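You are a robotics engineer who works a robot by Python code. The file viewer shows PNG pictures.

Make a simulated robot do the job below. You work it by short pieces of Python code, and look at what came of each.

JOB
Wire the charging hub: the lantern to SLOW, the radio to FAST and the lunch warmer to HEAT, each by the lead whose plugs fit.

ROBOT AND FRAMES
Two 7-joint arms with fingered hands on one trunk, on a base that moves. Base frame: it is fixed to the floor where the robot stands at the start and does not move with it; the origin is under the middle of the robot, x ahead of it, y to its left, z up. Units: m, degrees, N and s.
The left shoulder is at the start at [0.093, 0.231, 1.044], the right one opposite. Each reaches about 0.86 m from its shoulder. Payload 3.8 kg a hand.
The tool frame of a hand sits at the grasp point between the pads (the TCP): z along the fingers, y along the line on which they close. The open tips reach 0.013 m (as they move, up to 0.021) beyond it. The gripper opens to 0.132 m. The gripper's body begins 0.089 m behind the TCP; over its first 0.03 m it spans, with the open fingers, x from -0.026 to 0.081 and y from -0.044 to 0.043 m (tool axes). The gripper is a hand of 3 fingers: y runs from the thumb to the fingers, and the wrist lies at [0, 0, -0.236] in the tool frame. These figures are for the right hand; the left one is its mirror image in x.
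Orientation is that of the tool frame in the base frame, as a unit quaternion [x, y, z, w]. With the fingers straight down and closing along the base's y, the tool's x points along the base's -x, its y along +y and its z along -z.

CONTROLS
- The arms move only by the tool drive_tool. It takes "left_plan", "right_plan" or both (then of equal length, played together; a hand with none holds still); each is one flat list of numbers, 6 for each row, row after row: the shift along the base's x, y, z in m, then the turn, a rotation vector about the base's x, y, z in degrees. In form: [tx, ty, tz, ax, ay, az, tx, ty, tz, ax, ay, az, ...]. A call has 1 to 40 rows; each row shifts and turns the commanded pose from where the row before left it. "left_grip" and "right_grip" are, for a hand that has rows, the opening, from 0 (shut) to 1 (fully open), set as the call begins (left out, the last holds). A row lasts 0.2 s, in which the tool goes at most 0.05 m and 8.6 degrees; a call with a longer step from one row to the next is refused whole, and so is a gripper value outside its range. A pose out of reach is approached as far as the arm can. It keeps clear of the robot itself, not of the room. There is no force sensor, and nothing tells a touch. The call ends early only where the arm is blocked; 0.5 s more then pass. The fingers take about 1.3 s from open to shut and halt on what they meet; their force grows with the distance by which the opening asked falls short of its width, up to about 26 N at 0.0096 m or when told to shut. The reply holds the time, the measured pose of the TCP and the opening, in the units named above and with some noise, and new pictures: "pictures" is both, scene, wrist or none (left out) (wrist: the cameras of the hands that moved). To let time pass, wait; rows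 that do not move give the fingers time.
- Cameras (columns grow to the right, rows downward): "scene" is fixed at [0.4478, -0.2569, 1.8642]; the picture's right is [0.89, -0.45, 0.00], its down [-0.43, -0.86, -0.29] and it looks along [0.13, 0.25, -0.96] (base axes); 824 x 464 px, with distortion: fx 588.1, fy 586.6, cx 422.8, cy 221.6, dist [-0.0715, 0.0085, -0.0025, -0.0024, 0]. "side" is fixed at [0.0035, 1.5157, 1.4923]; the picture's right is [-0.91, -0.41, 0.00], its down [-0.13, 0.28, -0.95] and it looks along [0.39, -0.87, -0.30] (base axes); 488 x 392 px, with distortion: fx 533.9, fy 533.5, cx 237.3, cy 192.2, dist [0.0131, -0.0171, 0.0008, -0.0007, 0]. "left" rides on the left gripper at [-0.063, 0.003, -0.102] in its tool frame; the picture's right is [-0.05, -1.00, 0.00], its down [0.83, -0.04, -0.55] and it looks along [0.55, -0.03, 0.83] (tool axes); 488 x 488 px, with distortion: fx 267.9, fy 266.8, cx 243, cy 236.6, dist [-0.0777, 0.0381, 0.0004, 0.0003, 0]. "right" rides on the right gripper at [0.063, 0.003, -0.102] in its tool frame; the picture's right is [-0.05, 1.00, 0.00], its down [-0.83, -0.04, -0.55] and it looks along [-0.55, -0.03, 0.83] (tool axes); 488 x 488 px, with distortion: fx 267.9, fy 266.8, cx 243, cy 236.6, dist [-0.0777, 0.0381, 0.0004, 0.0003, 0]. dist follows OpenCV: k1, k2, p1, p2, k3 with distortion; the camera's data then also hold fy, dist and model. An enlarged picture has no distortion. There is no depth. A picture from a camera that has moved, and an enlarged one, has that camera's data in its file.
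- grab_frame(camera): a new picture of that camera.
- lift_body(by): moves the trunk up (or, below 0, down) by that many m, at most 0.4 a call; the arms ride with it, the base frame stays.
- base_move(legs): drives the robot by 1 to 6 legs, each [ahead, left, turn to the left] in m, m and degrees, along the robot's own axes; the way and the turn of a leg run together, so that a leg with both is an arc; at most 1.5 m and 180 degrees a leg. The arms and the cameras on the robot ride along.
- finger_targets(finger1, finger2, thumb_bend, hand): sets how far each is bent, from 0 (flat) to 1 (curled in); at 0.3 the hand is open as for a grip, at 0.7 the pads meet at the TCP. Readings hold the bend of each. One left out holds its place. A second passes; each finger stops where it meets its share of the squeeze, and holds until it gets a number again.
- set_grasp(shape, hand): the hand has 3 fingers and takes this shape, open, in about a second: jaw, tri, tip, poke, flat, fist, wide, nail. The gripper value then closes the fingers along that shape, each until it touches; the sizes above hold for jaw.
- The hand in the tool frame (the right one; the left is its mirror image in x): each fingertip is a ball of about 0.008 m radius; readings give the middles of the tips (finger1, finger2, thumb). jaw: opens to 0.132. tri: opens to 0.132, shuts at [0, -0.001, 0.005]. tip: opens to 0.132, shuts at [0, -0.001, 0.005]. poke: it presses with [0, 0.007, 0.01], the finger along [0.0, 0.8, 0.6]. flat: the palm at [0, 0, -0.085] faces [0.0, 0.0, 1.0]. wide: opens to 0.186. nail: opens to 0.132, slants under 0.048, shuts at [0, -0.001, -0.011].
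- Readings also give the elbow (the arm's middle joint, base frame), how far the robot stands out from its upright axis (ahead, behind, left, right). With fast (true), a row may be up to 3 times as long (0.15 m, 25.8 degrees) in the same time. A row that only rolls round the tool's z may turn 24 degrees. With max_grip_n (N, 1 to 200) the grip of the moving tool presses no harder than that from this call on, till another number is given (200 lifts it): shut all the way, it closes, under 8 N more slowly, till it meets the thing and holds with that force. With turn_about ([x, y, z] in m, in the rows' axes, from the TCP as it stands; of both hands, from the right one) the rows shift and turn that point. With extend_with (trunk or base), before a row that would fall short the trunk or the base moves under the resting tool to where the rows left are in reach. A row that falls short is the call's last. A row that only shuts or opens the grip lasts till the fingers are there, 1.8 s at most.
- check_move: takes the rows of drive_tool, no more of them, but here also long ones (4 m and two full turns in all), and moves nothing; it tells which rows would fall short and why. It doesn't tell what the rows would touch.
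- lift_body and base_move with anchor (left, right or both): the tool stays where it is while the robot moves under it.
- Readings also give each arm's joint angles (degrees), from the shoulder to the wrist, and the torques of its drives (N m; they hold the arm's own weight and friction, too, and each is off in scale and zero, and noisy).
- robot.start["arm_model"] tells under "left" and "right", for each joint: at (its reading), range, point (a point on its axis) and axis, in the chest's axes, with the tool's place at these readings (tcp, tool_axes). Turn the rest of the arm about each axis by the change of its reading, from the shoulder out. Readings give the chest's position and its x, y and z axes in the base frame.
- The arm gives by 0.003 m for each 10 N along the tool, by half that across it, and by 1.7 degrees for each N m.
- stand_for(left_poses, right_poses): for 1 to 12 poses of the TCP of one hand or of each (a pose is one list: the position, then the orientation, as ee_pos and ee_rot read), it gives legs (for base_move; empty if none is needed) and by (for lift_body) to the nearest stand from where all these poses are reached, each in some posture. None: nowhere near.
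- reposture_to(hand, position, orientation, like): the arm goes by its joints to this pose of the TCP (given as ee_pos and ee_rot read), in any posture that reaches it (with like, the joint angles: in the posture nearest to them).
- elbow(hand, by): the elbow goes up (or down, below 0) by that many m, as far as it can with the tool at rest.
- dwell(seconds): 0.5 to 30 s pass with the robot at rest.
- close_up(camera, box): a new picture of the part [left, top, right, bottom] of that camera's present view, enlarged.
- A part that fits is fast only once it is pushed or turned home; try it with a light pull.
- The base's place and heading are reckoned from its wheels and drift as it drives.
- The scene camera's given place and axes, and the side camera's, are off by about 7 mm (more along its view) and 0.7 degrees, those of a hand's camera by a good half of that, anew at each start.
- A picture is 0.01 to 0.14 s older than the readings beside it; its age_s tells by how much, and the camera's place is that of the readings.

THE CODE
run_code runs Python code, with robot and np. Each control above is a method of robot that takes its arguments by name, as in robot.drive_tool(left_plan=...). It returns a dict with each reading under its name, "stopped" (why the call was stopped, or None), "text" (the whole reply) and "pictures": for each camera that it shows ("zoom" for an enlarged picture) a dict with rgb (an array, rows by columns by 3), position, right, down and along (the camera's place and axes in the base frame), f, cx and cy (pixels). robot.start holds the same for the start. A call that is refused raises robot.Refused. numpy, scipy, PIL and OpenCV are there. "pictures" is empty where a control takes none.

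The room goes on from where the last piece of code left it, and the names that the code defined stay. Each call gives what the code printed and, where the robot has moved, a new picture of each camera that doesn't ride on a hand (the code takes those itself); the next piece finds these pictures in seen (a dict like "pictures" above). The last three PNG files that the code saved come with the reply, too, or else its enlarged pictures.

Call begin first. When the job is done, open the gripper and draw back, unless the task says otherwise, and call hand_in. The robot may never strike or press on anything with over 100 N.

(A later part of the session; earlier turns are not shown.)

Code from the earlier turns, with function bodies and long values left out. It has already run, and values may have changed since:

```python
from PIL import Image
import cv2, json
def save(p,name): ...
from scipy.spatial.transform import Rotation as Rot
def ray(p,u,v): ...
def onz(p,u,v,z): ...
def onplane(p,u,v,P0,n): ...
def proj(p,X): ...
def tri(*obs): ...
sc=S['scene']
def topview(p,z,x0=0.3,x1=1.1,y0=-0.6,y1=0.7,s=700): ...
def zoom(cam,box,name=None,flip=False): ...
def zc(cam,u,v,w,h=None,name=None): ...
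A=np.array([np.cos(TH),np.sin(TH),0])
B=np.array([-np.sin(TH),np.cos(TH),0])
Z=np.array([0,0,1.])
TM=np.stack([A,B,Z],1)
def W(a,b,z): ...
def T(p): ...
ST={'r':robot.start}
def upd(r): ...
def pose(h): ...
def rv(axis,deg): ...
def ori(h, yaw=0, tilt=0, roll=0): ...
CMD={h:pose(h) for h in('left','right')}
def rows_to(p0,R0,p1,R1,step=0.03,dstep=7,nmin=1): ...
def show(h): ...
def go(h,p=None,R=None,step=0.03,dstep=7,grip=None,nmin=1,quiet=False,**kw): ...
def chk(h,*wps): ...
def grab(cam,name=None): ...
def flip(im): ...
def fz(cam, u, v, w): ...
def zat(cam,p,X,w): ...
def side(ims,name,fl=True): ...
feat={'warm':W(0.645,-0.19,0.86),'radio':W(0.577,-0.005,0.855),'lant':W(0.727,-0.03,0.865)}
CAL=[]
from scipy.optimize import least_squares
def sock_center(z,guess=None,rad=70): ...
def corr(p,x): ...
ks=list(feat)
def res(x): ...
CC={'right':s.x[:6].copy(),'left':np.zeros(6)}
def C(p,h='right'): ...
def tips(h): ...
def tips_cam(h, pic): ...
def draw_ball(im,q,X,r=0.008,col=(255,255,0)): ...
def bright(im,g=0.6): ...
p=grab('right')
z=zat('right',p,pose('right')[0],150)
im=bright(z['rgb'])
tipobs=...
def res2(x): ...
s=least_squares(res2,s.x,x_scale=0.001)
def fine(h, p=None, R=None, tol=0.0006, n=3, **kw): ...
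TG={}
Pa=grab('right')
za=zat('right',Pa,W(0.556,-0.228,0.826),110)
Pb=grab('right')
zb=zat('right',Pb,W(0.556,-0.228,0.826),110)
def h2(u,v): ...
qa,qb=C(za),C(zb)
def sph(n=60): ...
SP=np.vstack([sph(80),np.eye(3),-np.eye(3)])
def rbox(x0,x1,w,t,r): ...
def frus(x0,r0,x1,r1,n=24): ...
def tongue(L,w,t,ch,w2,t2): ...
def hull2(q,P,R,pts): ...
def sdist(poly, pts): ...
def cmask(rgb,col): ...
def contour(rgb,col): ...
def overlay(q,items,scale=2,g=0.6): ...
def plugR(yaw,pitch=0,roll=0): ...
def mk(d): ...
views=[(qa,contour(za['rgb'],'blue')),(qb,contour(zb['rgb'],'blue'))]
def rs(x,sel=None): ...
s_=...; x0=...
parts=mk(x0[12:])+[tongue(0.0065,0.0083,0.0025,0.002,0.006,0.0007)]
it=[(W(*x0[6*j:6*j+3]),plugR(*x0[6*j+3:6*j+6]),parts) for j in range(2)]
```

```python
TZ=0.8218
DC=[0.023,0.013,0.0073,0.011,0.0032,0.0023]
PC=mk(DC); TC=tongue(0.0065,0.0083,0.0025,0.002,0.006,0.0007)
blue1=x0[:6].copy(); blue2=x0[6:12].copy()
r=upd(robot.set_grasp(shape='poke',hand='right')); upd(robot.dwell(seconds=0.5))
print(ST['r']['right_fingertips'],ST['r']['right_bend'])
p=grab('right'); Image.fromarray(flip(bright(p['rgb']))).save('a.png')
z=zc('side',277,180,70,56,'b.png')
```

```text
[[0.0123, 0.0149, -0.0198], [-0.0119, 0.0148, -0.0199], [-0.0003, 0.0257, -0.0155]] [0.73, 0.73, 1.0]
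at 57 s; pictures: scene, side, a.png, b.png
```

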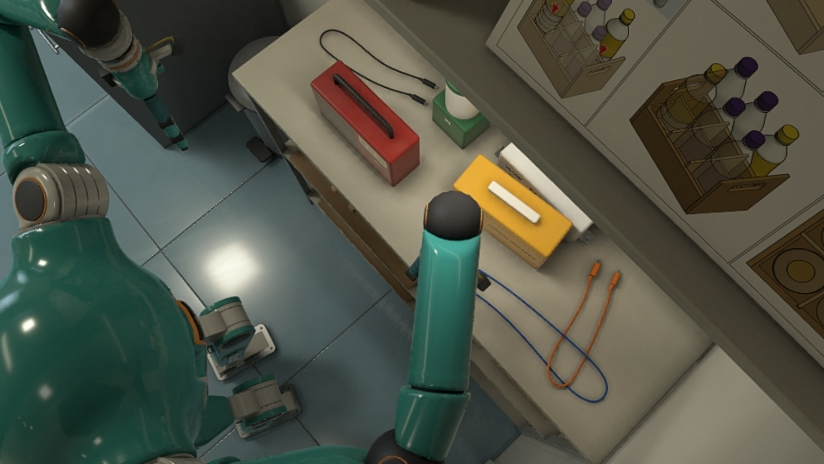

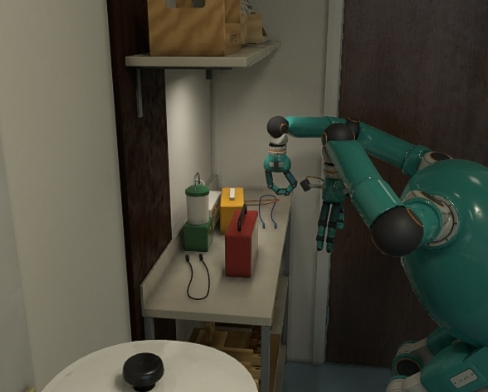

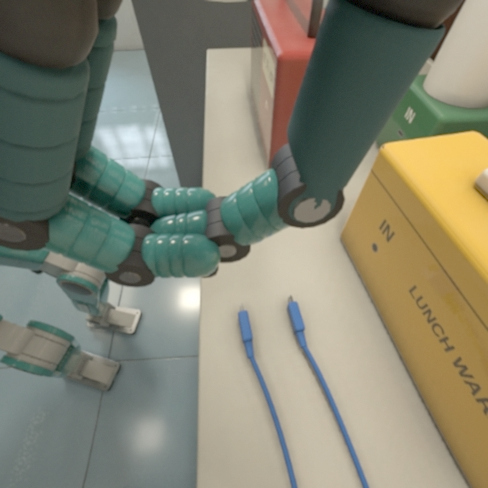

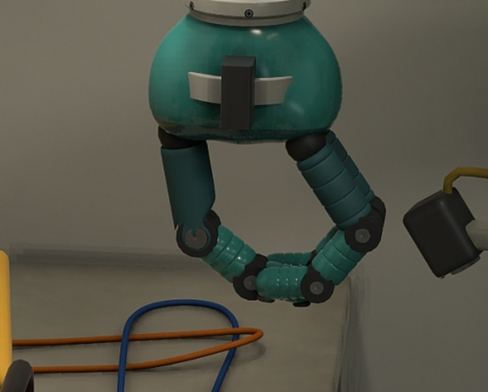

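```python
r=upd(robot.set_grasp(shape='jaw',hand='right'))
r=go('right',grip=0.45,quiet=True); r=go('right',grip=0.33,quiet=True); upd(robot.dwell(seconds=0.5))
print(ST['r']['right_fingertips'],ST['r']['right_opening'])
Rh=ori('right',97,0)
ax=plugR(97)[:,0]; nn=-Rh[:,1]   # nn: towards the thumb side
Pm=W(*blue1[:3])-ax*0.0115
th=np.array(ST['r']['right_fingertips'][2])
ball=Pm+nn*(0.00365+0.008+0.003); ball[2]=TZ+0.0115
fine('right',ball-Rh@th+Z*0.03,Rh)
fine('right',ball-Rh@th,Rh,step=0.01)
p=grab('right'); z=zat('right',p,Pm,170)
im=overlay(C(z),[(W(*blue1[:3]),plugR(*blue1[3:]),PC)],scale=1)
for X in tips('right'): draw_ball(im,C(z),X)
Image.fromarray(flip(im)).save('a.png')
print([T(X) for X in tips('right')])
```

```text
[[0.0122, 0.0303, 0.0052], [-0.0123, 0.0297, 0.005], [-0.0004, -0.0305, 0.004]] 0.0447
right at [ 0.5204 -0.2359  0.8654] err [-0.5 -1.1 -1.9]
right at [ 0.5218 -0.2361  0.8365] err [ 0.9 -1.3 -0.8]
[array([ 0.4932, -0.2519,  0.8312]), array([ 0.4908, -0.2275,  0.8314]), array([ 0.552 , -0.232 ,  0.8326])]
at 67 s; pictures: scene, side, a.png
```

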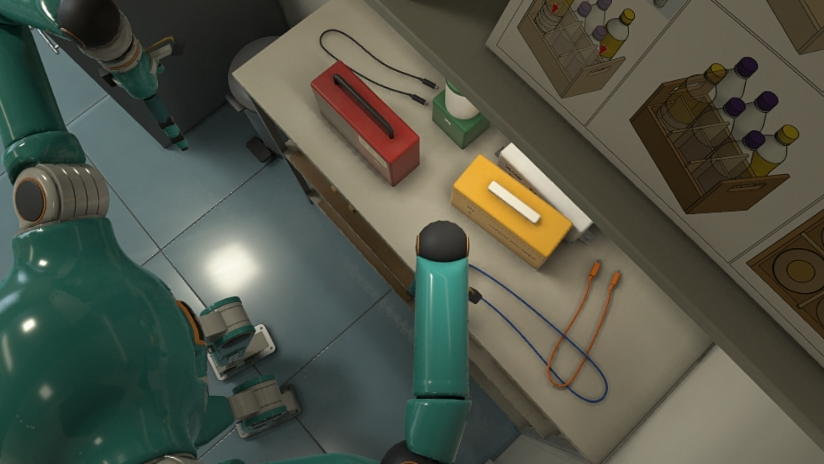

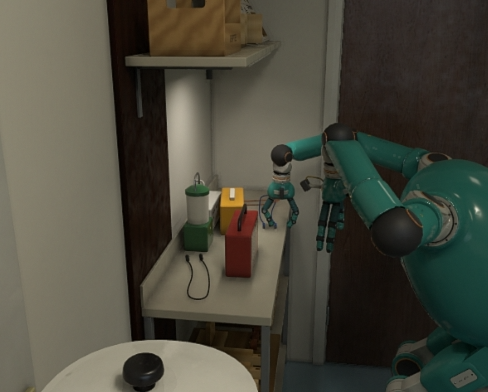

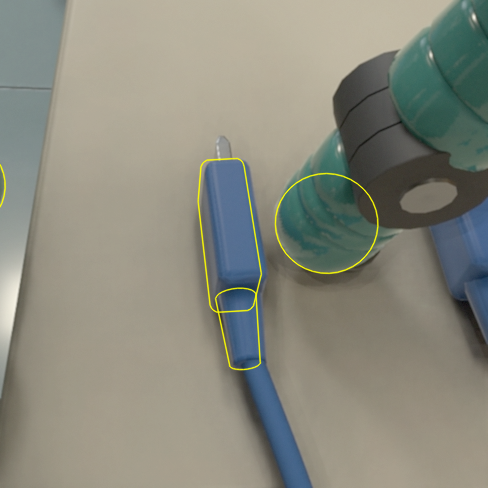

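```python
ims=[]
for i in range(6):
    d=-nn*0.003+Z*(0.001 if i>0 else 0)
    r=go('right',CMD['right'][0]+d,quiet=True)
    print(T(CMD['right'][0]),T(pose('right')[0]),r['time'])
    p=grab('right'); z=zat('right',p,Pm-nn*0.005,120); ims.append({'rgb':cv2.resize(bright(z['rgb']),(300,300))})
side(ims,'a.png')
```

```text
[ 0.5175 -0.2367  0.8361] [ 0.5173 -0.2348  0.8368] 67.4
[ 0.5145 -0.2371  0.8371] [ 0.5152 -0.2371  0.8374] 68.0
[ 0.5116 -0.2375  0.8381] [ 0.512  -0.2367  0.8377] 68.4
[ 0.5086 -0.2378  0.8391] [ 0.51   -0.2374  0.8382] 69.1
[ 0.5056 -0.2382  0.8401] [ 0.5053 -0.2375  0.839 ] 69.6
[ 0.5026 -0.2385  0.8411] [ 0.5043 -0.2373  0.8406] 70.1
at 70 s; pictures: scene, side, a.png
```

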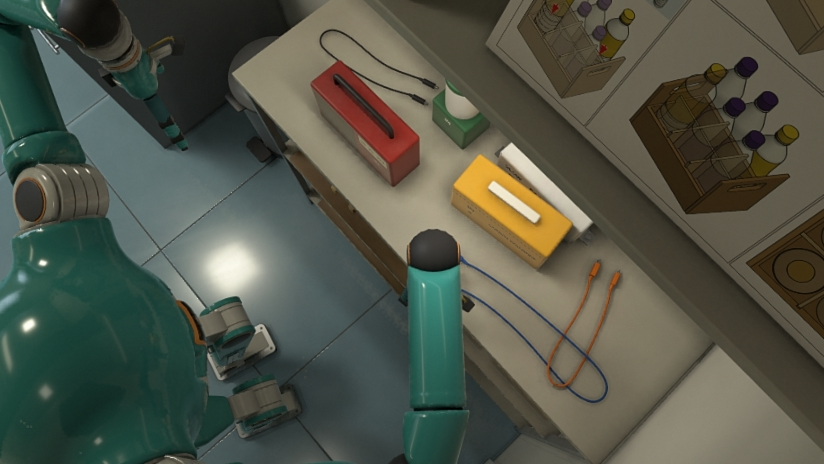

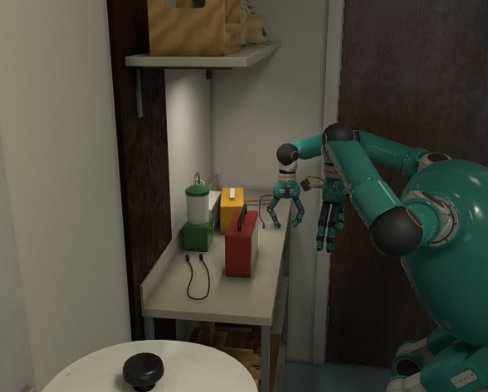

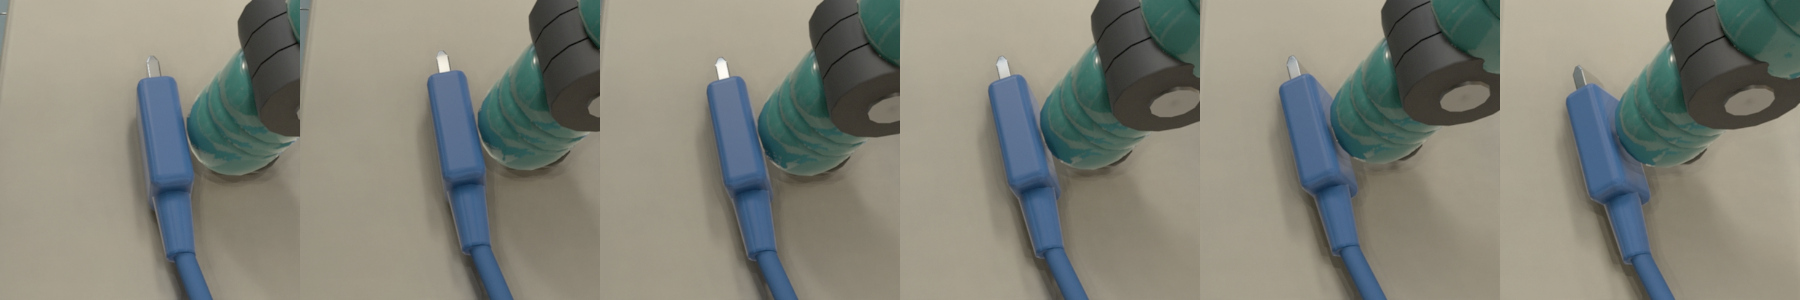

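```python
ims=[]
for i in range(4):
    d=-nn*0.002+Z*0.0003
    r=go('right',CMD['right'][0]+d,quiet=True)
    print(T(CMD['right'][0]),T(pose('right')[0]),r['time'])
    p=grab('right'); z=zat('right',p,Pm-nn*0.012,120); ims.append({'rgb':cv2.resize(bright(z['rgb']),(400,400))})
side(ims,'a.png')
```

```text
[ 0.5006 -0.2388  0.8414] [ 0.5006 -0.2368  0.8407] 70.6
[ 0.4987 -0.239   0.8417] [ 0.4978 -0.2362  0.841 ] 71.1
[ 0.4967 -0.2393  0.842 ] [ 0.4955 -0.2371  0.8426] 71.6
[ 0.4947 -0.2395  0.8423] [ 0.4947 -0.2363  0.8418] 72.1
at 72 s; pictures: scene, side, a.png
```

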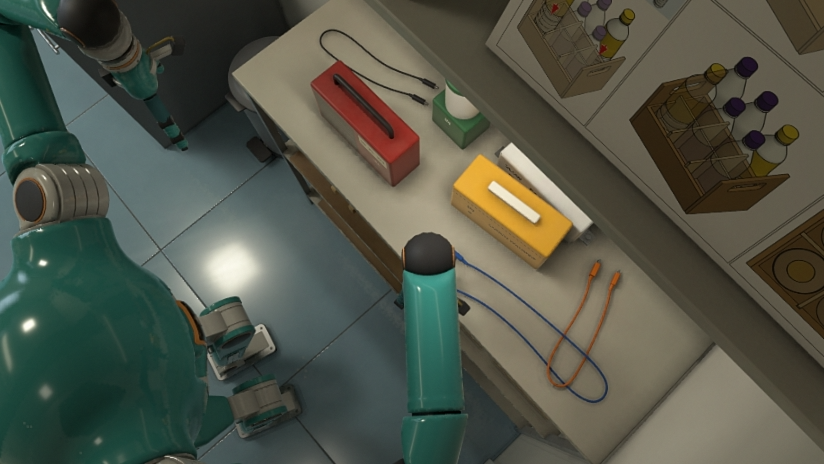

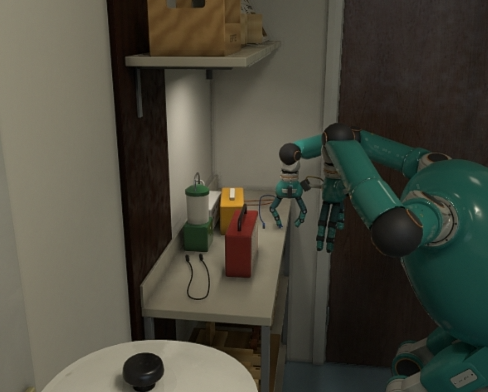

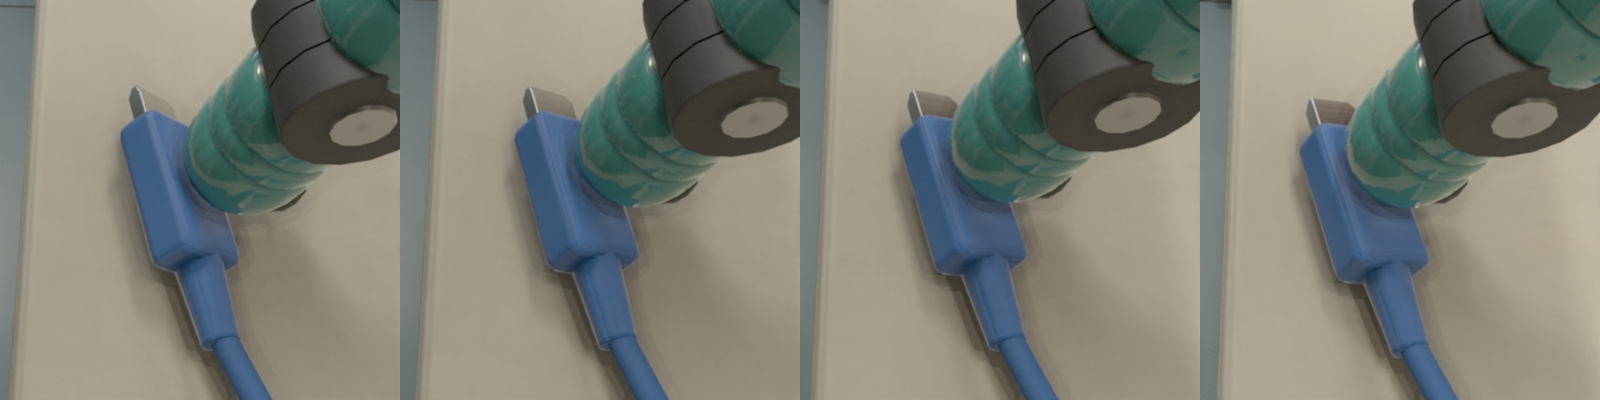

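```python
ims=[]
for d,w in [(-nn*0.002-Z*0.0015,0),(-Z*0.0015,3),(Z*0.006,0),(Z*0.012,1)]:
    r=go('right',CMD['right'][0]+d,quiet=True,step=0.003)
    if w: upd(robot.dwell(seconds=w))
    print(T(CMD['right'][0]),T(pose('right')[0]),T(tips('right')[2]),r['time'])
    p=grab('right'); z=zat('right',p,Pm-nn*0.012,120); ims.append({'rgb':cv2.resize(bright(z['rgb']),(400,400))})
side(ims,'a.png')
```

```text
[ 0.4927 -0.2398  0.8408] [ 0.4925 -0.2379  0.8405] [ 0.5228 -0.2338  0.8366] 72.7
[ 0.4927 -0.2398  0.8393] [ 0.4914 -0.2377  0.8394] [ 0.5223 -0.2339  0.8349] 73.3
[ 0.4927 -0.2398  0.8453] [ 0.493  -0.238   0.8458] [ 0.5236 -0.2342  0.8407] 77.1
[ 0.4927 -0.2398  0.8573] [ 0.4925 -0.2392  0.8582] [ 0.5231 -0.2354  0.8531] 78.6
at 80 s; pictures: scene, side, a.png
```

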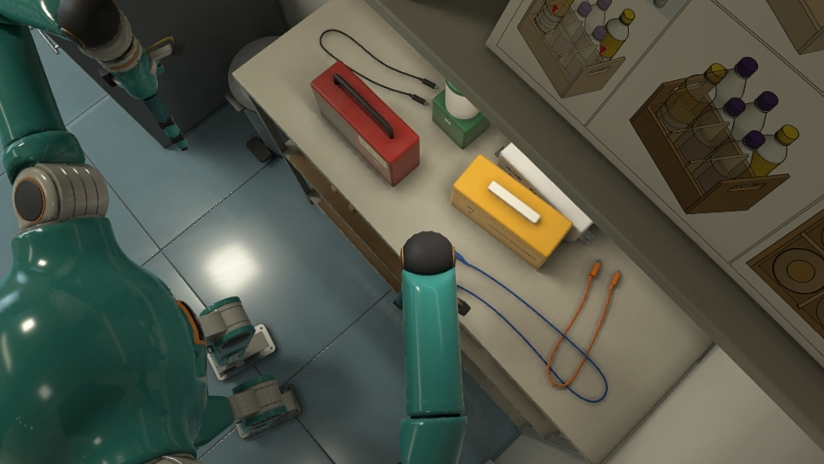

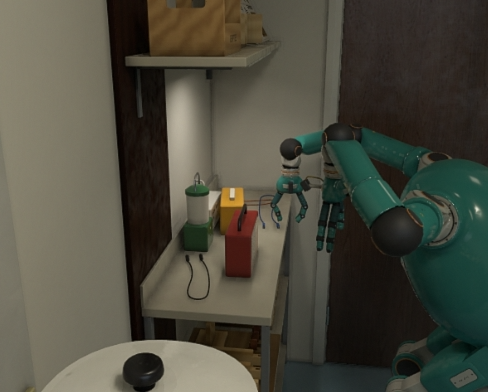

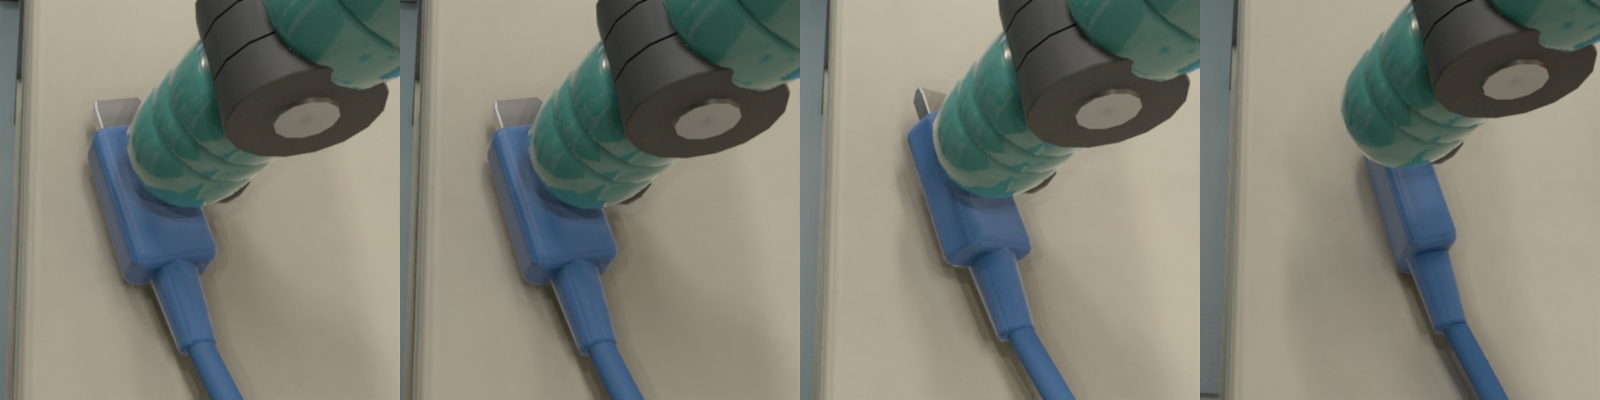

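```python
TZ=0.8212
r=go('right',W(0.49,-0.24,0.98))
def frame(zv,yv):
    zv=np.array(zv,float)/np.linalg.norm(zv); yv=np.array(yv,float); yv=yv-zv*(yv@zv); yv/=np.linalg.norm(yv)
    return np.stack([np.cross(yv,zv),yv,zv],1)
RG=rv(A,-10)@frame(-Z,A)      # left: wrist leans to +B
RI=rv(Z,10)@frame(A,-Z)       # right: level, wrist leans to -B
print(T(RG[:,2]),T(RI[:,2]),T(RG[:,0]),T(RI[:,0]))
HP=W(0.52,-0.13,0.99)
chk('right',(HP-B*0.16,RI))
chk('left',(HP+B*0.16,RG))
chk('left',(HP+B*0.16,RG),(HP,RG))
```

```text
right T [ 0.4902 -0.2385  0.9823] err mm [0.2 1.5 2.3] rot err [ 0.  -0.2  0. ] open 0.0429 J [134.6, 56.6, -75.1, 87.4, 108.9, -101.4, -139.0] elbow [ 0.274 -0.436  1.149] stopped None
[ 0.     -0.1736 -0.9848] [0.9848 0.1736 0.    ] [-0.      0.9848 -0.1736] [ 0.1736 -0.9848  0.    ]
every row is in reach
right fingertips at the last pose, as now bent (base frame): [[0.587, -0.152, 0.96], [0.577, -0.131, 0.96], [0.582, -0.142, 1.021]]
every row is in reach
left fingertips at the last pose, as now bent (base frame): [[0.568, 0.169, 0.987], [0.562, 0.192, 0.983], [0.421, 0.142, 0.986]]
every row is in reach
left fingertips at the last pose, as now bent (base frame): [[0.61, 0.015, 0.987], [0.604, 0.038, 0.983], [0.463, -0.012, 0.986]]
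at 81 s; pictures: scene, side
```

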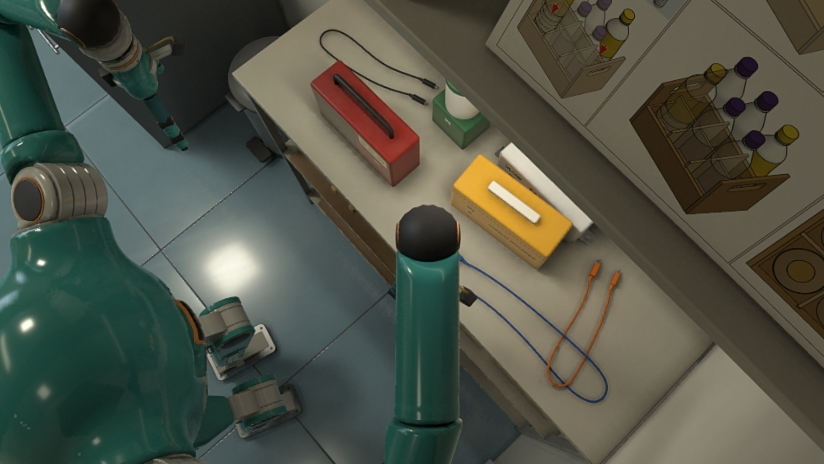

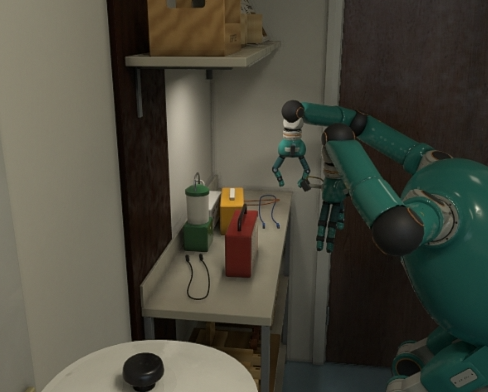

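```python
def gos(h,p=None,R=None,n=3,bmin=-0.56,**kw):
    p0,R0=CMD[h]; p=p0 if p is None else np.array(p); R=R0 if R is None else R
    w=Rot.from_matrix(R@R0.T).as_rotvec()
    for i in range(1,n+1):
        r=go(h,p0+(p-p0)*i/n,Rot.from_rotvec(w*i/n).as_matrix()@R0,quiet=(i<n),**kw)
        if r['stopped'] or T(r['right_elbow'])[1]<bmin:
            print('halt at',i); show(h); break
    return r
gos('right',HP-B*0.14,RI,n=5,grip=0.22)
gos('left',W(0.46,0.12,1.03),RG,n=3,grip=0.06)
```

```text
right T [ 0.5195 -0.2663  0.992 ] err mm [-0.5  3.7  2. ] rot err [-0.  -0.1 -0.1] open 0.0285 J [92.9, 85.2, -66.9, 141.2, -11.0, -54.9, -79.8] elbow [ 0.133 -0.561  1.039] stopped None
halt at 5
right T [ 0.5195 -0.2663  0.992 ] err mm [-0.5  3.7  2. ] rot err [-0.  -0.1 -0.1] open 0.0285 J [92.9, 85.2, -66.9, 141.2, -11.0, -54.9, -79.8] elbow [ 0.133 -0.561  1.039] stopped None
halt at 1
left T [0.3923 0.2062 1.0106] err mm [-1.  -0.5  0.6] rot err [-0.1  0.1  0.1] open 0.0751 J [145.2, 110.0, -74.0, 131.0, -52.3, 104.9, -56.3] elbow [0.284 0.481 1.132] stopped None
at 87 s; pictures: scene, side
```

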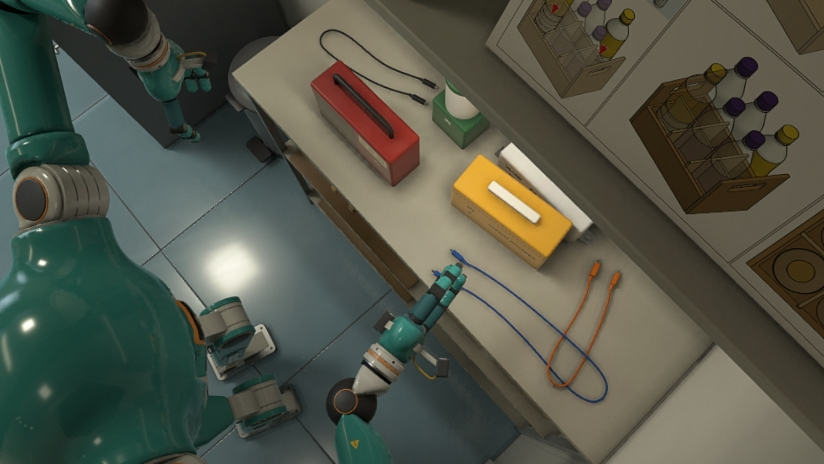

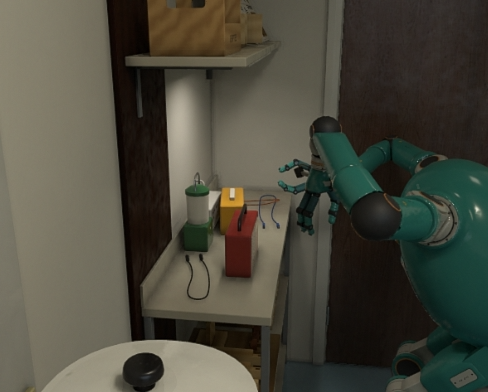

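```python
gos('left',W(0.46,0.05,1.03),RG,n=2,grip=0.2,bmin=-0.58)
gos('left',HP,RG,n=2,grip=0.07,bmin=-0.58)
upd(robot.dwell(seconds=0.5))
print(ST['r']['left_fingertips'],ST['r']['left_opening'],ST['r']['right_fingertips'])
for d in (0.08,0.05,0.035,0.02,0.01,0.0): 
    print(d,end=' '); chk('right',(HP-B*d-A*0.005-Z*0.005,RI))
pl=grab('left'); pr=grab('right'); side([{'rgb':bright(pl['rgb'])},{'rgb':bright(pr['rgb'])}],'a.png')
```

```text
left T [0.4591 0.0492 1.0283] err mm [-0.9 -0.8 -1.7] rot err [ 0.2  0.2 -0.2] open 0.026 J [140.4, 81.3, -72.8, 112.9, -57.4, 95.1, -97.4] elbow [0.399 0.368 1.169] stopped None
left T [ 0.5179 -0.1314  0.9898] err mm [-2.1 -1.4 -0.2] rot err [0.2 0.3 0.1] open 0.0091 J [139.7, 48.9, -78.3, 83.5, -66.9, 90.0, -97.7] elbow [0.452 0.192 1.16 ] stopped None
[[-0.0121, 0.0123, 0.0056], [0.0117, 0.0132, 0.0048], [0.0003, -0.0137, 0.0044]] 0.0091 [[0.0115, 0.0228, 0.006], [-0.0117, 0.023, 0.0061], [0.0003, -0.024, 0.0038]]
0.08 every row is in reach
right fingertips at the last pose, as now bent (base frame): [[0.561, -0.076, 0.963], [0.551, -0.054, 0.963], [0.555, -0.066, 1.01]]
0.05 every row is in reach
right fingertips at the last pose, as now bent (base frame): [[0.554, -0.047, 0.963], [0.543, -0.025, 0.963], [0.547, -0.037, 1.01]]
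0.035 every row is in reach
right fingertips at the last pose, as now bent (base frame): [[0.55, -0.032, 0.963], [0.54, -0.011, 0.963], [0.543, -0.022, 1.01]]
0.02 every row is in reach
right fingertips at the last pose, as now bent (base frame): [[0.546, -0.018, 0.963], [0.536, 0.004, 0.963], [0.539, -0.008, 1.01]]
0.01 every row is in reach
right fingertips at the last pose, as now bent (base frame): [[0.543, -0.008, 0.963], [0.533, 0.014, 0.963], [0.536, 0.002, 1.01]]
0.0 every row is in reach
right fingertips at the last pose, as now bent (base frame): [[0.541, 0.001, 0.963], [0.53, 0.023, 0.963], [0.534, 0.011, 1.01]]
at 94 s; pictures: scene, side, a.png
```

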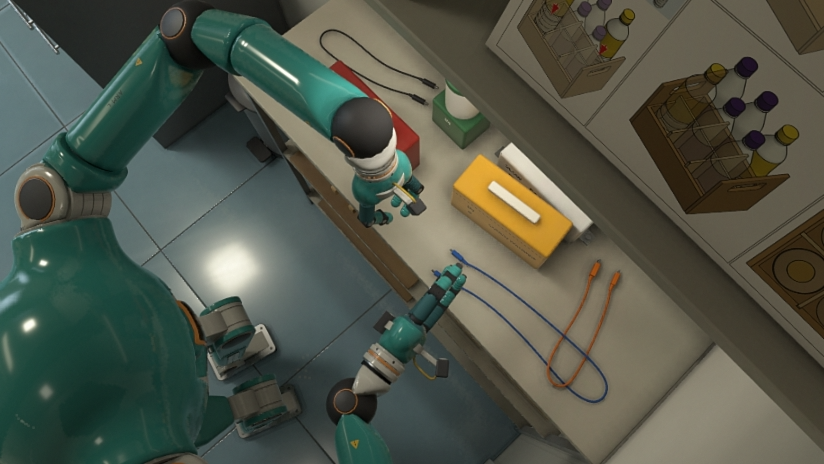

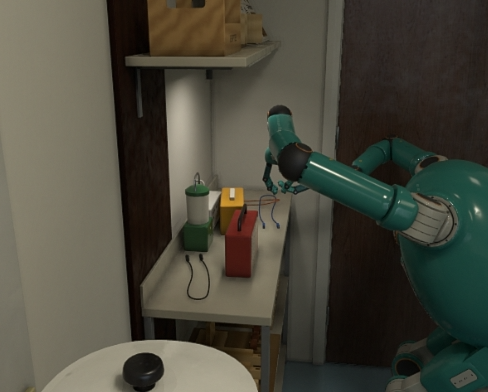

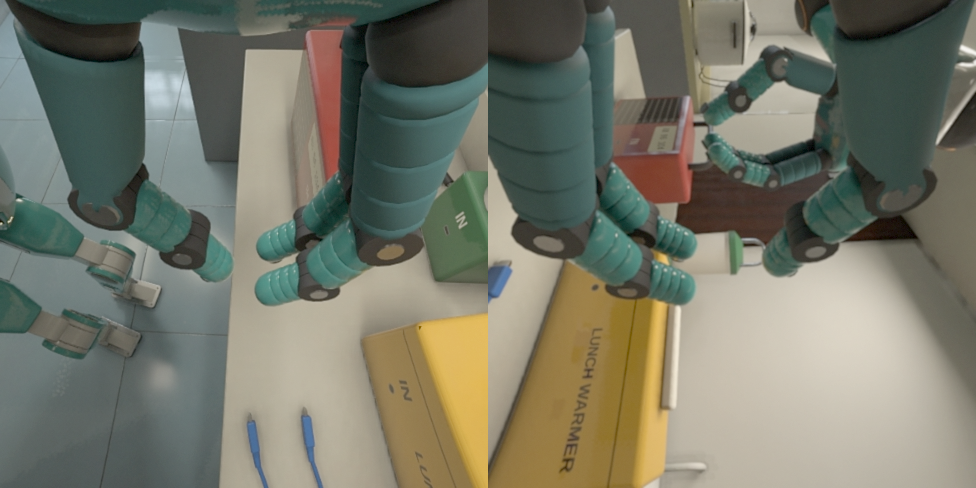

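```python
pL,RL=pose('left'); pR,RR=pose('right')
z1=zat('right',pr,pL-RL[:,2]*0.045,170)
u,v=proj(sc,pR-RR[:,2]*0.07); z2=zc('scene',u,v,130,130)
z3=zat('left',pl,pL,150)
def grid(q,P,R,ax0,ax1,r0,r1,off,scale=2):
    im=cv2.resize(bright(q['rgb']),None,fx=scale,fy=scale,interpolation=cv2.INTER_CUBIC)
    for a in r0:
        for b in r1:
            x=np.array(off,float); x[ax0]=a/1000; x[ax1]=b/1000
            uv=(proj(q,P+R@x)+0.5)*scale-0.5
            cv2.circle(im,tuple(int(round(t)) for t in uv),3 if (a%50==0 and b%50==0) else 1,(255,0,0) if (a==0 or b==0) else (255,255,0),-1)
    return im
Image.fromarray(grid(C(z1),pL,RL,1,2,range(-70,71,10),range(-130,21,10),[0,0,0])).save('a.png')
Image.fromarray(grid(z2,pR,RR,0,2,range(-50,91,10),range(-160,21,10),[0,-0.04,0])).save('b.png')
im=bright(z3['rgb'])
for X in tips('left'): draw_ball(im,z3,X)
Image.fromarray(cv2.resize(im,None,fx=2,fy=2,interpolation=cv2.INTER_CUBIC)).save('c.png')
```

```text
at 94 s; pictures: a.png, b.png, c.png
```

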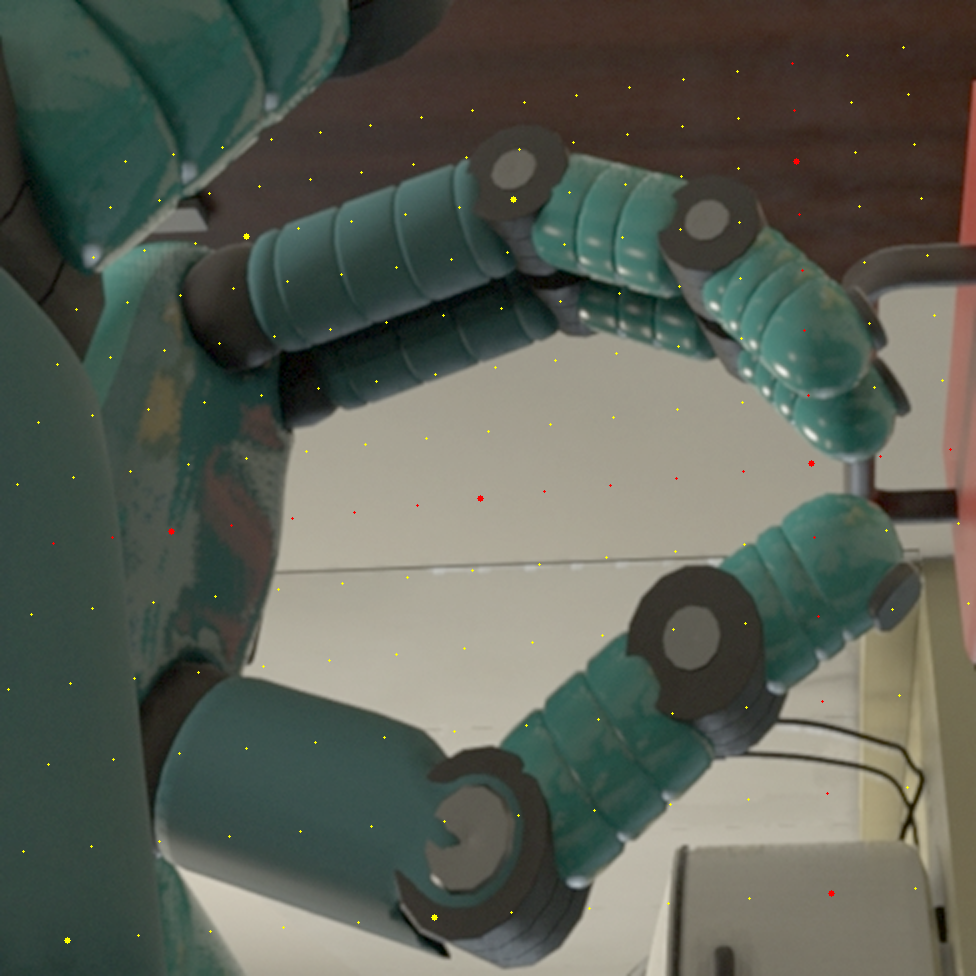

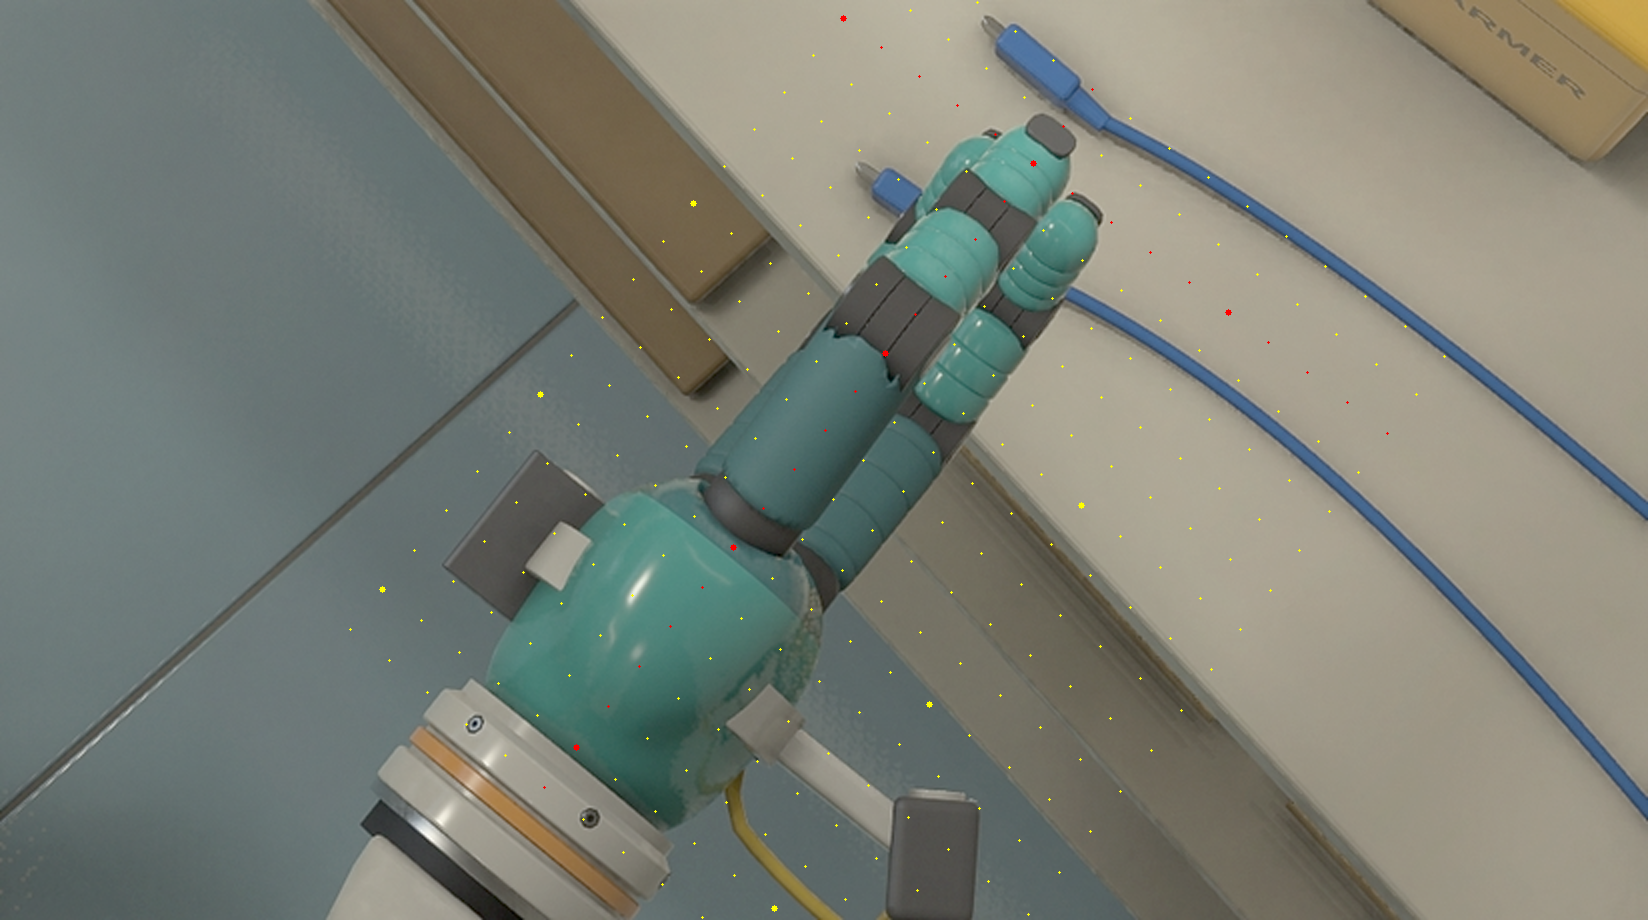

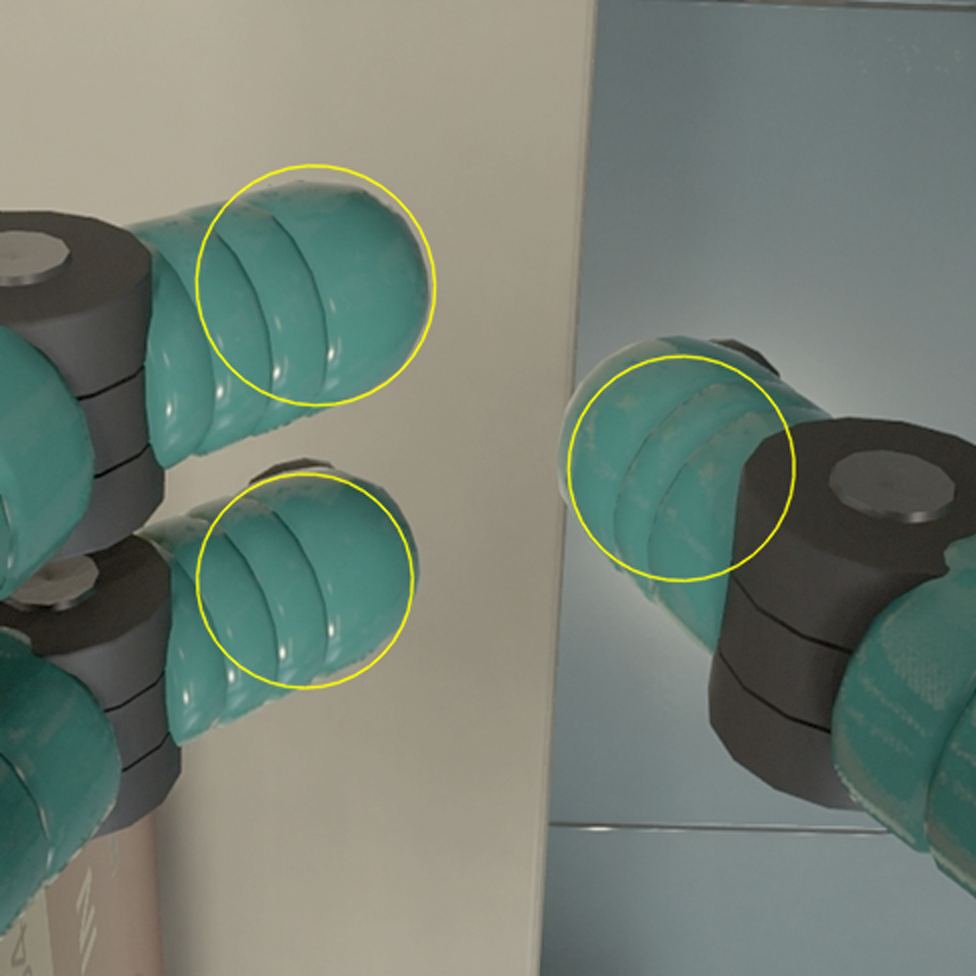

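```python
def hand_caps(h,yt=13.7,yf=(13,13)):
    # mm, tool frame; yt, yf: |y| of tip centres
    out=[]; sg=1 if h=='right' else -1
    d=yt-13.7
    th=[(0,-yt,4.4),(0,-26-0.8*d,-17),(0,-44-0.45*d,-46-0.1*d),(0,-31,-90)]
    for i,r_ in enumerate((9.5,11,12.5)): out.append(('th%d'%i,np.array(th[i]),np.array(th[i+1]),r_))
    out.append(('thj',np.array(th[2])+[2,0,0],np.array(th[2])-[2,0,0],13))
    for j,(x,y) in enumerate(zip((12*sg,-12*sg),yf)):
        d=y-13; f=[(x,y,5),(x,31+0.8*d,-13),(x,47+0.45*d,-47-0.1*d),(x,33,-90)]
        for i,r_ in enumerate((8.2,9,10)): out.append(('f%d%d'%(j+1,i),np.array(f[i]),np.array(f[i+1]),r_))
    out.append(('palm',np.array([0,-18,-112.]),np.array([0,18,-112.]),28))
    out.append(('cam',np.array([63*sg,0,-110.]),np.array([80*sg,0,-135.]),20))
    out.append(('back',np.array([-38*sg,0,-105.]),np.array([-38*sg,0,-135.]),12))
    return out
def place(caps,P,R): return [(n,P+R@a/1000,P+R@b/1000,r/1000) for n,a,b,r in caps]
tt=np.linspace(0,1,15)[:,None]
def clear(c1,c2,k=3):
    o=[]
    for n,a,b,r in c1:
        for m,c,d,r2 in c2:
            D=np.linalg.norm((a+(b-a)*tt)[:,None]-(c+(d-c)*tt)[None],axis=-1).min()-r-r2; o.append((round(D*1000,1),n,m))
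    return sorted(o)[:k]
for sG,lG in [(-11,10),(-11,15),(-8,10),(-8,15),(-5,12)]:
  for sI,lI in [(-20,8),(-20,12)]:
    Rg=rv(A,-lG)@frame(-Z,A); Ri=rv(Z,lI)@frame(A,-Z)
    Pg=B*sG/1000+Z*0.003-Rg[:,2]*0.005; Pi=B*sI/1000-Ri[:,2]*0.005
    cg=place(hand_caps('left',12.6,(11.6,11.6)),Pg,Rg)
    print(sG,lG,sI,lI,clear(cg,place(hand_caps('right',15.5,(10.5,14.5)),Pi,Ri)),clear(cg,place(hand_caps('right',20,(19,19)),Pi,Ri),1))
```

```text
-11 10 -20 8 [(np.float64(-5.5), 'th1', 'th1'), (np.float64(-4.1), 'th0', 'th1'), (np.float64(-4.0), 'th1', 'th0')] [(np.float64(-4.6), 'th1', 'th1')]
-11 10 -20 12 [(np.float64(-4.0), 'th1', 'th1'), (np.float64(-2.6), 'th0', 'th1'), (np.float64(-2.6), 'th1', 'th0')] [(np.float64(-3.1), 'th1', 'th1')]
-11 15 -20 8 [(np.float64(-3.7), 'th1', 'th1'), (np.float64(-2.4), 'th0', 'th1'), (np.float64(-2.2), 'th1', 'th0')] [(np.float64(-2.7), 'th1', 'th1')]
-11 15 -20 12 [(np.float64(-2.1), 'f10', 'th0'), (np.float64(-2.1), 'th1', 'th1'), (np.float64(-1.1), 'th0', 'th0')] [(np.float64(-1.3), 'th1', 'th1')]
-8 10 -20 8 [(np.float64(-2.6), 'th1', 'th1'), (np.float64(-1.7), 'f10', 'th0'), (np.float64(-1.2), 'th0', 'th1')] [(np.float64(-1.8), 'th1', 'th1')]
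-8 10 -20 12 [(np.float64(-1.7), 'f10', 'th0'), (np.float64(-1.1), 'th1', 'th1'), (np.float64(0.3), 'th0', 'th1')] [(np.float64(-0.3), 'th1', 'th1')]
-8 15 -20 8 [(np.float64(-2.3), 'f10', 'th0'), (np.float64(-0.7), 'th1', 'th1'), (np.float64(0.4), 'th0', 'th1')] [(np.float64(0.1), 'th1', 'th1')]
-8 15 -20 12 [(np.float64(-2.3), 'f10', 'th0'), (np.float64(0.8), 'th1', 'th1'), (np.float64(1.2), 'th0', 'th0')] [(np.float64(0.8), 'f10', 'th0')]
-5 12 -20 8 [(np.float64(-1.6), 'f10', 'th0'), (np.float64(1.1), 'th1', 'th1'), (np.float64(2.3), 'th0', 'th1')] [(np.float64(1.5), 'f10', 'th0')]
-5 12 -20 12 [(np.float64(-1.6), 'f10', 'th0'), (np.float64(2.6), 'th1', 'th1'), (np.float64(3.3), 'th0', 'f20')] [(np.float64(1.5), 'f10', 'th0')]
at 94 s; pictures: none, as the robot has not moved
```

```python
def Gpose(psi,lean,s_ff,v=0.0025,half=0.00365,rear_half=0.0028,rear_gap=0):
    # plug along +B through the origin, wide faces normal to A; left hand from above, thumb on the -A side
    Rg=rv(A,-lean)@rv(Z,-psi)@frame(-Z,A)
    ff=B*s_ff+A*(half+0.008)+Z*v
    y=Rg[:,1]; x=Rg[:,0]
    # thumb = ff -0.012x - dy*y, at A = -(half+0.009)
    dy=((ff-0.012*x)@A+half+0.009)/(y@A)
    th=ff-0.012*x-dy*y
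    dr=(rear_half+0.008+rear_gap-(ff-0.024*x)@A)/(y@A); rf=ff-0.024*x+dr*y
    yt=(dy+0.001)/2; P=th+y*yt-Rg[:,2]*0.0045
    return P,Rg,yt*1000,((dy-yt+dr)*1000,(dy-yt)*1000),(th@B*1000,rf@B*1000)
for psi,lean,sff in [(0,0,0.0),(15,0,-0.003),(15,8,-0.003),(-15,0,-0.003),(-15,8,-0.003),(-20,0,-0.003),(-20,8,-0.003),(-27,0,-0.005),(-27,10,-0.005)]:
    P,Rg,yt,yf,ss=Gpose(psi,lean,sff)
    Ri=rv(Z,8)@frame(A,-Z); Pi=B*-0.020-Ri[:,2]*0.005
    cg=place(hand_caps('left',yt,yf),P,Rg)
    f=lambda c:[(float(a),b,c_) for a,b,c_ in c]
    print(psi,lean,sff,np.round([yt,*yf,*ss],1),f(clear(cg,place(hand_caps('right',15.5,(10.5,14.5)),Pi,Ri))),f(clear(cg,place(hand_caps('right',20,(19,19)),Pi,Ri),1)))
```

```text
0 0 0.0 [ 12.7  10.8  11.6 -12.  -24. ] [(-10.4, 'thj', 'thj'), (-10.1, 'th1', 'th1'), (-8.5, 'thj', 'th2')] [(-11.0, 'thj', 'thj')]
15 0 -0.003 [ 11.5  16.   10.5  -8.9 -27.6] [(-3.9, 'th1', 'th1'), (-2.5, 'th1', 'th0'), (-2.4, 'th0', 'th1')] [(-3.0, 'th1', 'th1')]
15 8 -0.003 [ 11.5  16.   10.5  -8.9 -27.4] [(-1.0, 'th1', 'th1'), (-0.8, 'f10', 'th0'), (0.1, 'th0', 'th1')] [(-0.2, 'th1', 'th1')]
-15 0 -0.003 [ 14.7   6.4  13.7 -21.9 -28.1] [(-19.7, 'th1', 'th1'), (-15.9, 'th1', 'th0'), (-15.8, 'th0', 'th1')] [(-19.4, 'th1', 'th1')]
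-15 8 -0.003 [ 14.7   6.4  13.7 -21.8 -27.8] [(-20.0, 'th1', 'th1'), (-18.1, 'th0', 'th1'), (-17.6, 'th1', 'th0')] [(-19.7, 'th1', 'th1')]
-20 0 -0.003 [ 15.6   5.   14.6 -24.6 -28.8] [(-15.9, 'th1', 'th1'), (-13.6, 'th0', 'th1'), (-13.6, 'th1', 'th0')] [(-15.3, 'th1', 'th1')]
-20 8 -0.003 [ 15.6   5.   14.6 -24.4 -28.6] [(-19.8, 'th1', 'th1'), (-18.0, 'th0', 'th1'), (-17.3, 'th1', 'th0')] [(-19.9, 'th1', 'th1')]
-27 0 -0.005 [ 17.2   3.   16.2 -30.8 -32.4] [(-8.4, 'th1', 'th1'), (-6.9, 'th0', 'th1'), (-6.9, 'th1', 'th0')] [(-7.6, 'th1', 'th1')]
-27 10 -0.005 [ 17.2   3.   16.2 -30.5 -32. ] [(-13.4, 'th1', 'th1'), (-11.9, 'th0', 'th1'), (-11.4, 'th1', 'th0')] [(-13.4, 'th1', 'th1')]
at 94 s; pictures: none, as the robot has not moved
```

```python
gos('right',W(0.42,-0.36,1.0),ori('right',40,10),n=5,bmin=-0.585)
def oriL(yaw,lean=0,roll=0):  # left hand, camera looking along heading yaw (from A towards B)
    return ori('left',yaw,lean,roll)
CALL=[];tiles=[]
poses=[(0.52,-0.16,0.95,80,0,0),(0.50,-0.17,0.93,50,10,0),(0.48,-0.12,0.95,35,20,0),(0.50,-0.2,0.96,60,20,10),(0.46,-0.10,0.97,45,5,-10),(0.53,-0.14,0.92,100,0,10)]
for a,b,z,yw,tl,rl in poses:
    r=go('left',W(a,b,z),oriL(yw,tl,rl),grip=0.5)
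    upd(robot.dwell(seconds=0.5))
    p=grab('left'); d={'full':p}; row=[]
    for k,X in feat.items():
        u,v=proj(p,X)
        if 30<u<458 and 30<v<458:
            d[k]=zc('left',u,v,56); row.append(cv2.resize(d[k]['rgb'],(200,200)))
        else: row.append(np.zeros((200,200,3),'uint8'))
    CALL.append(d); tiles.append(np.vstack(row))
Image.fromarray(np.hstack(tiles)).save('a.png')
```

```text
right T [ 0.4183 -0.3572  1.0023] err mm [-1.7  2.8  2.3] rot err [ 0.1 -0.  -0.1] open 0.0285 J [114.6, 80.6, -46.8, 103.6, 108.0, -105.7, -88.7] elbow [ 0.172 -0.538  1.096] stopped None
left T [ 0.5192 -0.1613  0.9497] err mm [-0.8 -1.3 -0.3] rot err [0.1 0.4 0.3] open 0.0656 J [138.7, 36.7, -81.6, 72.3, -70.3, 95.6, -108.3] elbow [0.45  0.126 1.148] stopped None
left T [ 0.4993 -0.1713  0.9311] err mm [-0.7 -1.3  1.1] rot err [-0.1 -0.   0.1] open 0.0657 J [139.1, 30.8, -83.4, 75.3, -76.2, 98.4, -131.2] elbow [0.44  0.093 1.148] stopped None
left T [ 0.4797 -0.1198  0.9508] err mm [-0.3  0.2  0.8] rot err [ 0.1 -0.1 -0. ] open 0.0657 J [142.8, 37.8, -83.8, 93.6, -80.1, 101.8, -135.7] elbow [0.439 0.128 1.174] stopped None
left T [ 0.4979 -0.2001  0.959 ] err mm [-2.1 -0.1 -1. ] rot err [0.2 0.2 0.2] open 0.0657 J [145.1, 7.7, -92.3, 33.5, -71.0, 115.4, -143.2] elbow [ 0.372 -0.023  1.138] stopped None
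left T [ 0.4582 -0.1003  0.97  ] err mm [-1.8 -0.3  0. ] rot err [-0.  -0.3 -0.1] open 0.0657 J [146.7, 52.7, -84.9, 106.5, -72.1, 86.3, -125.0] elbow [0.438 0.212 1.2  ] stopped None
left T [ 0.5287 -0.1411  0.9187] err mm [-1.3 -1.1 -1.3] rot err [ 0.1  0.4 -0. ] open 0.0657 J [138.5, 39.2, -90.9, 68.4, -57.6, 91.0, -97.6] elbow [0.451 0.139 1.145] stopped None
at 110 s; pictures: scene, side, a.png
```

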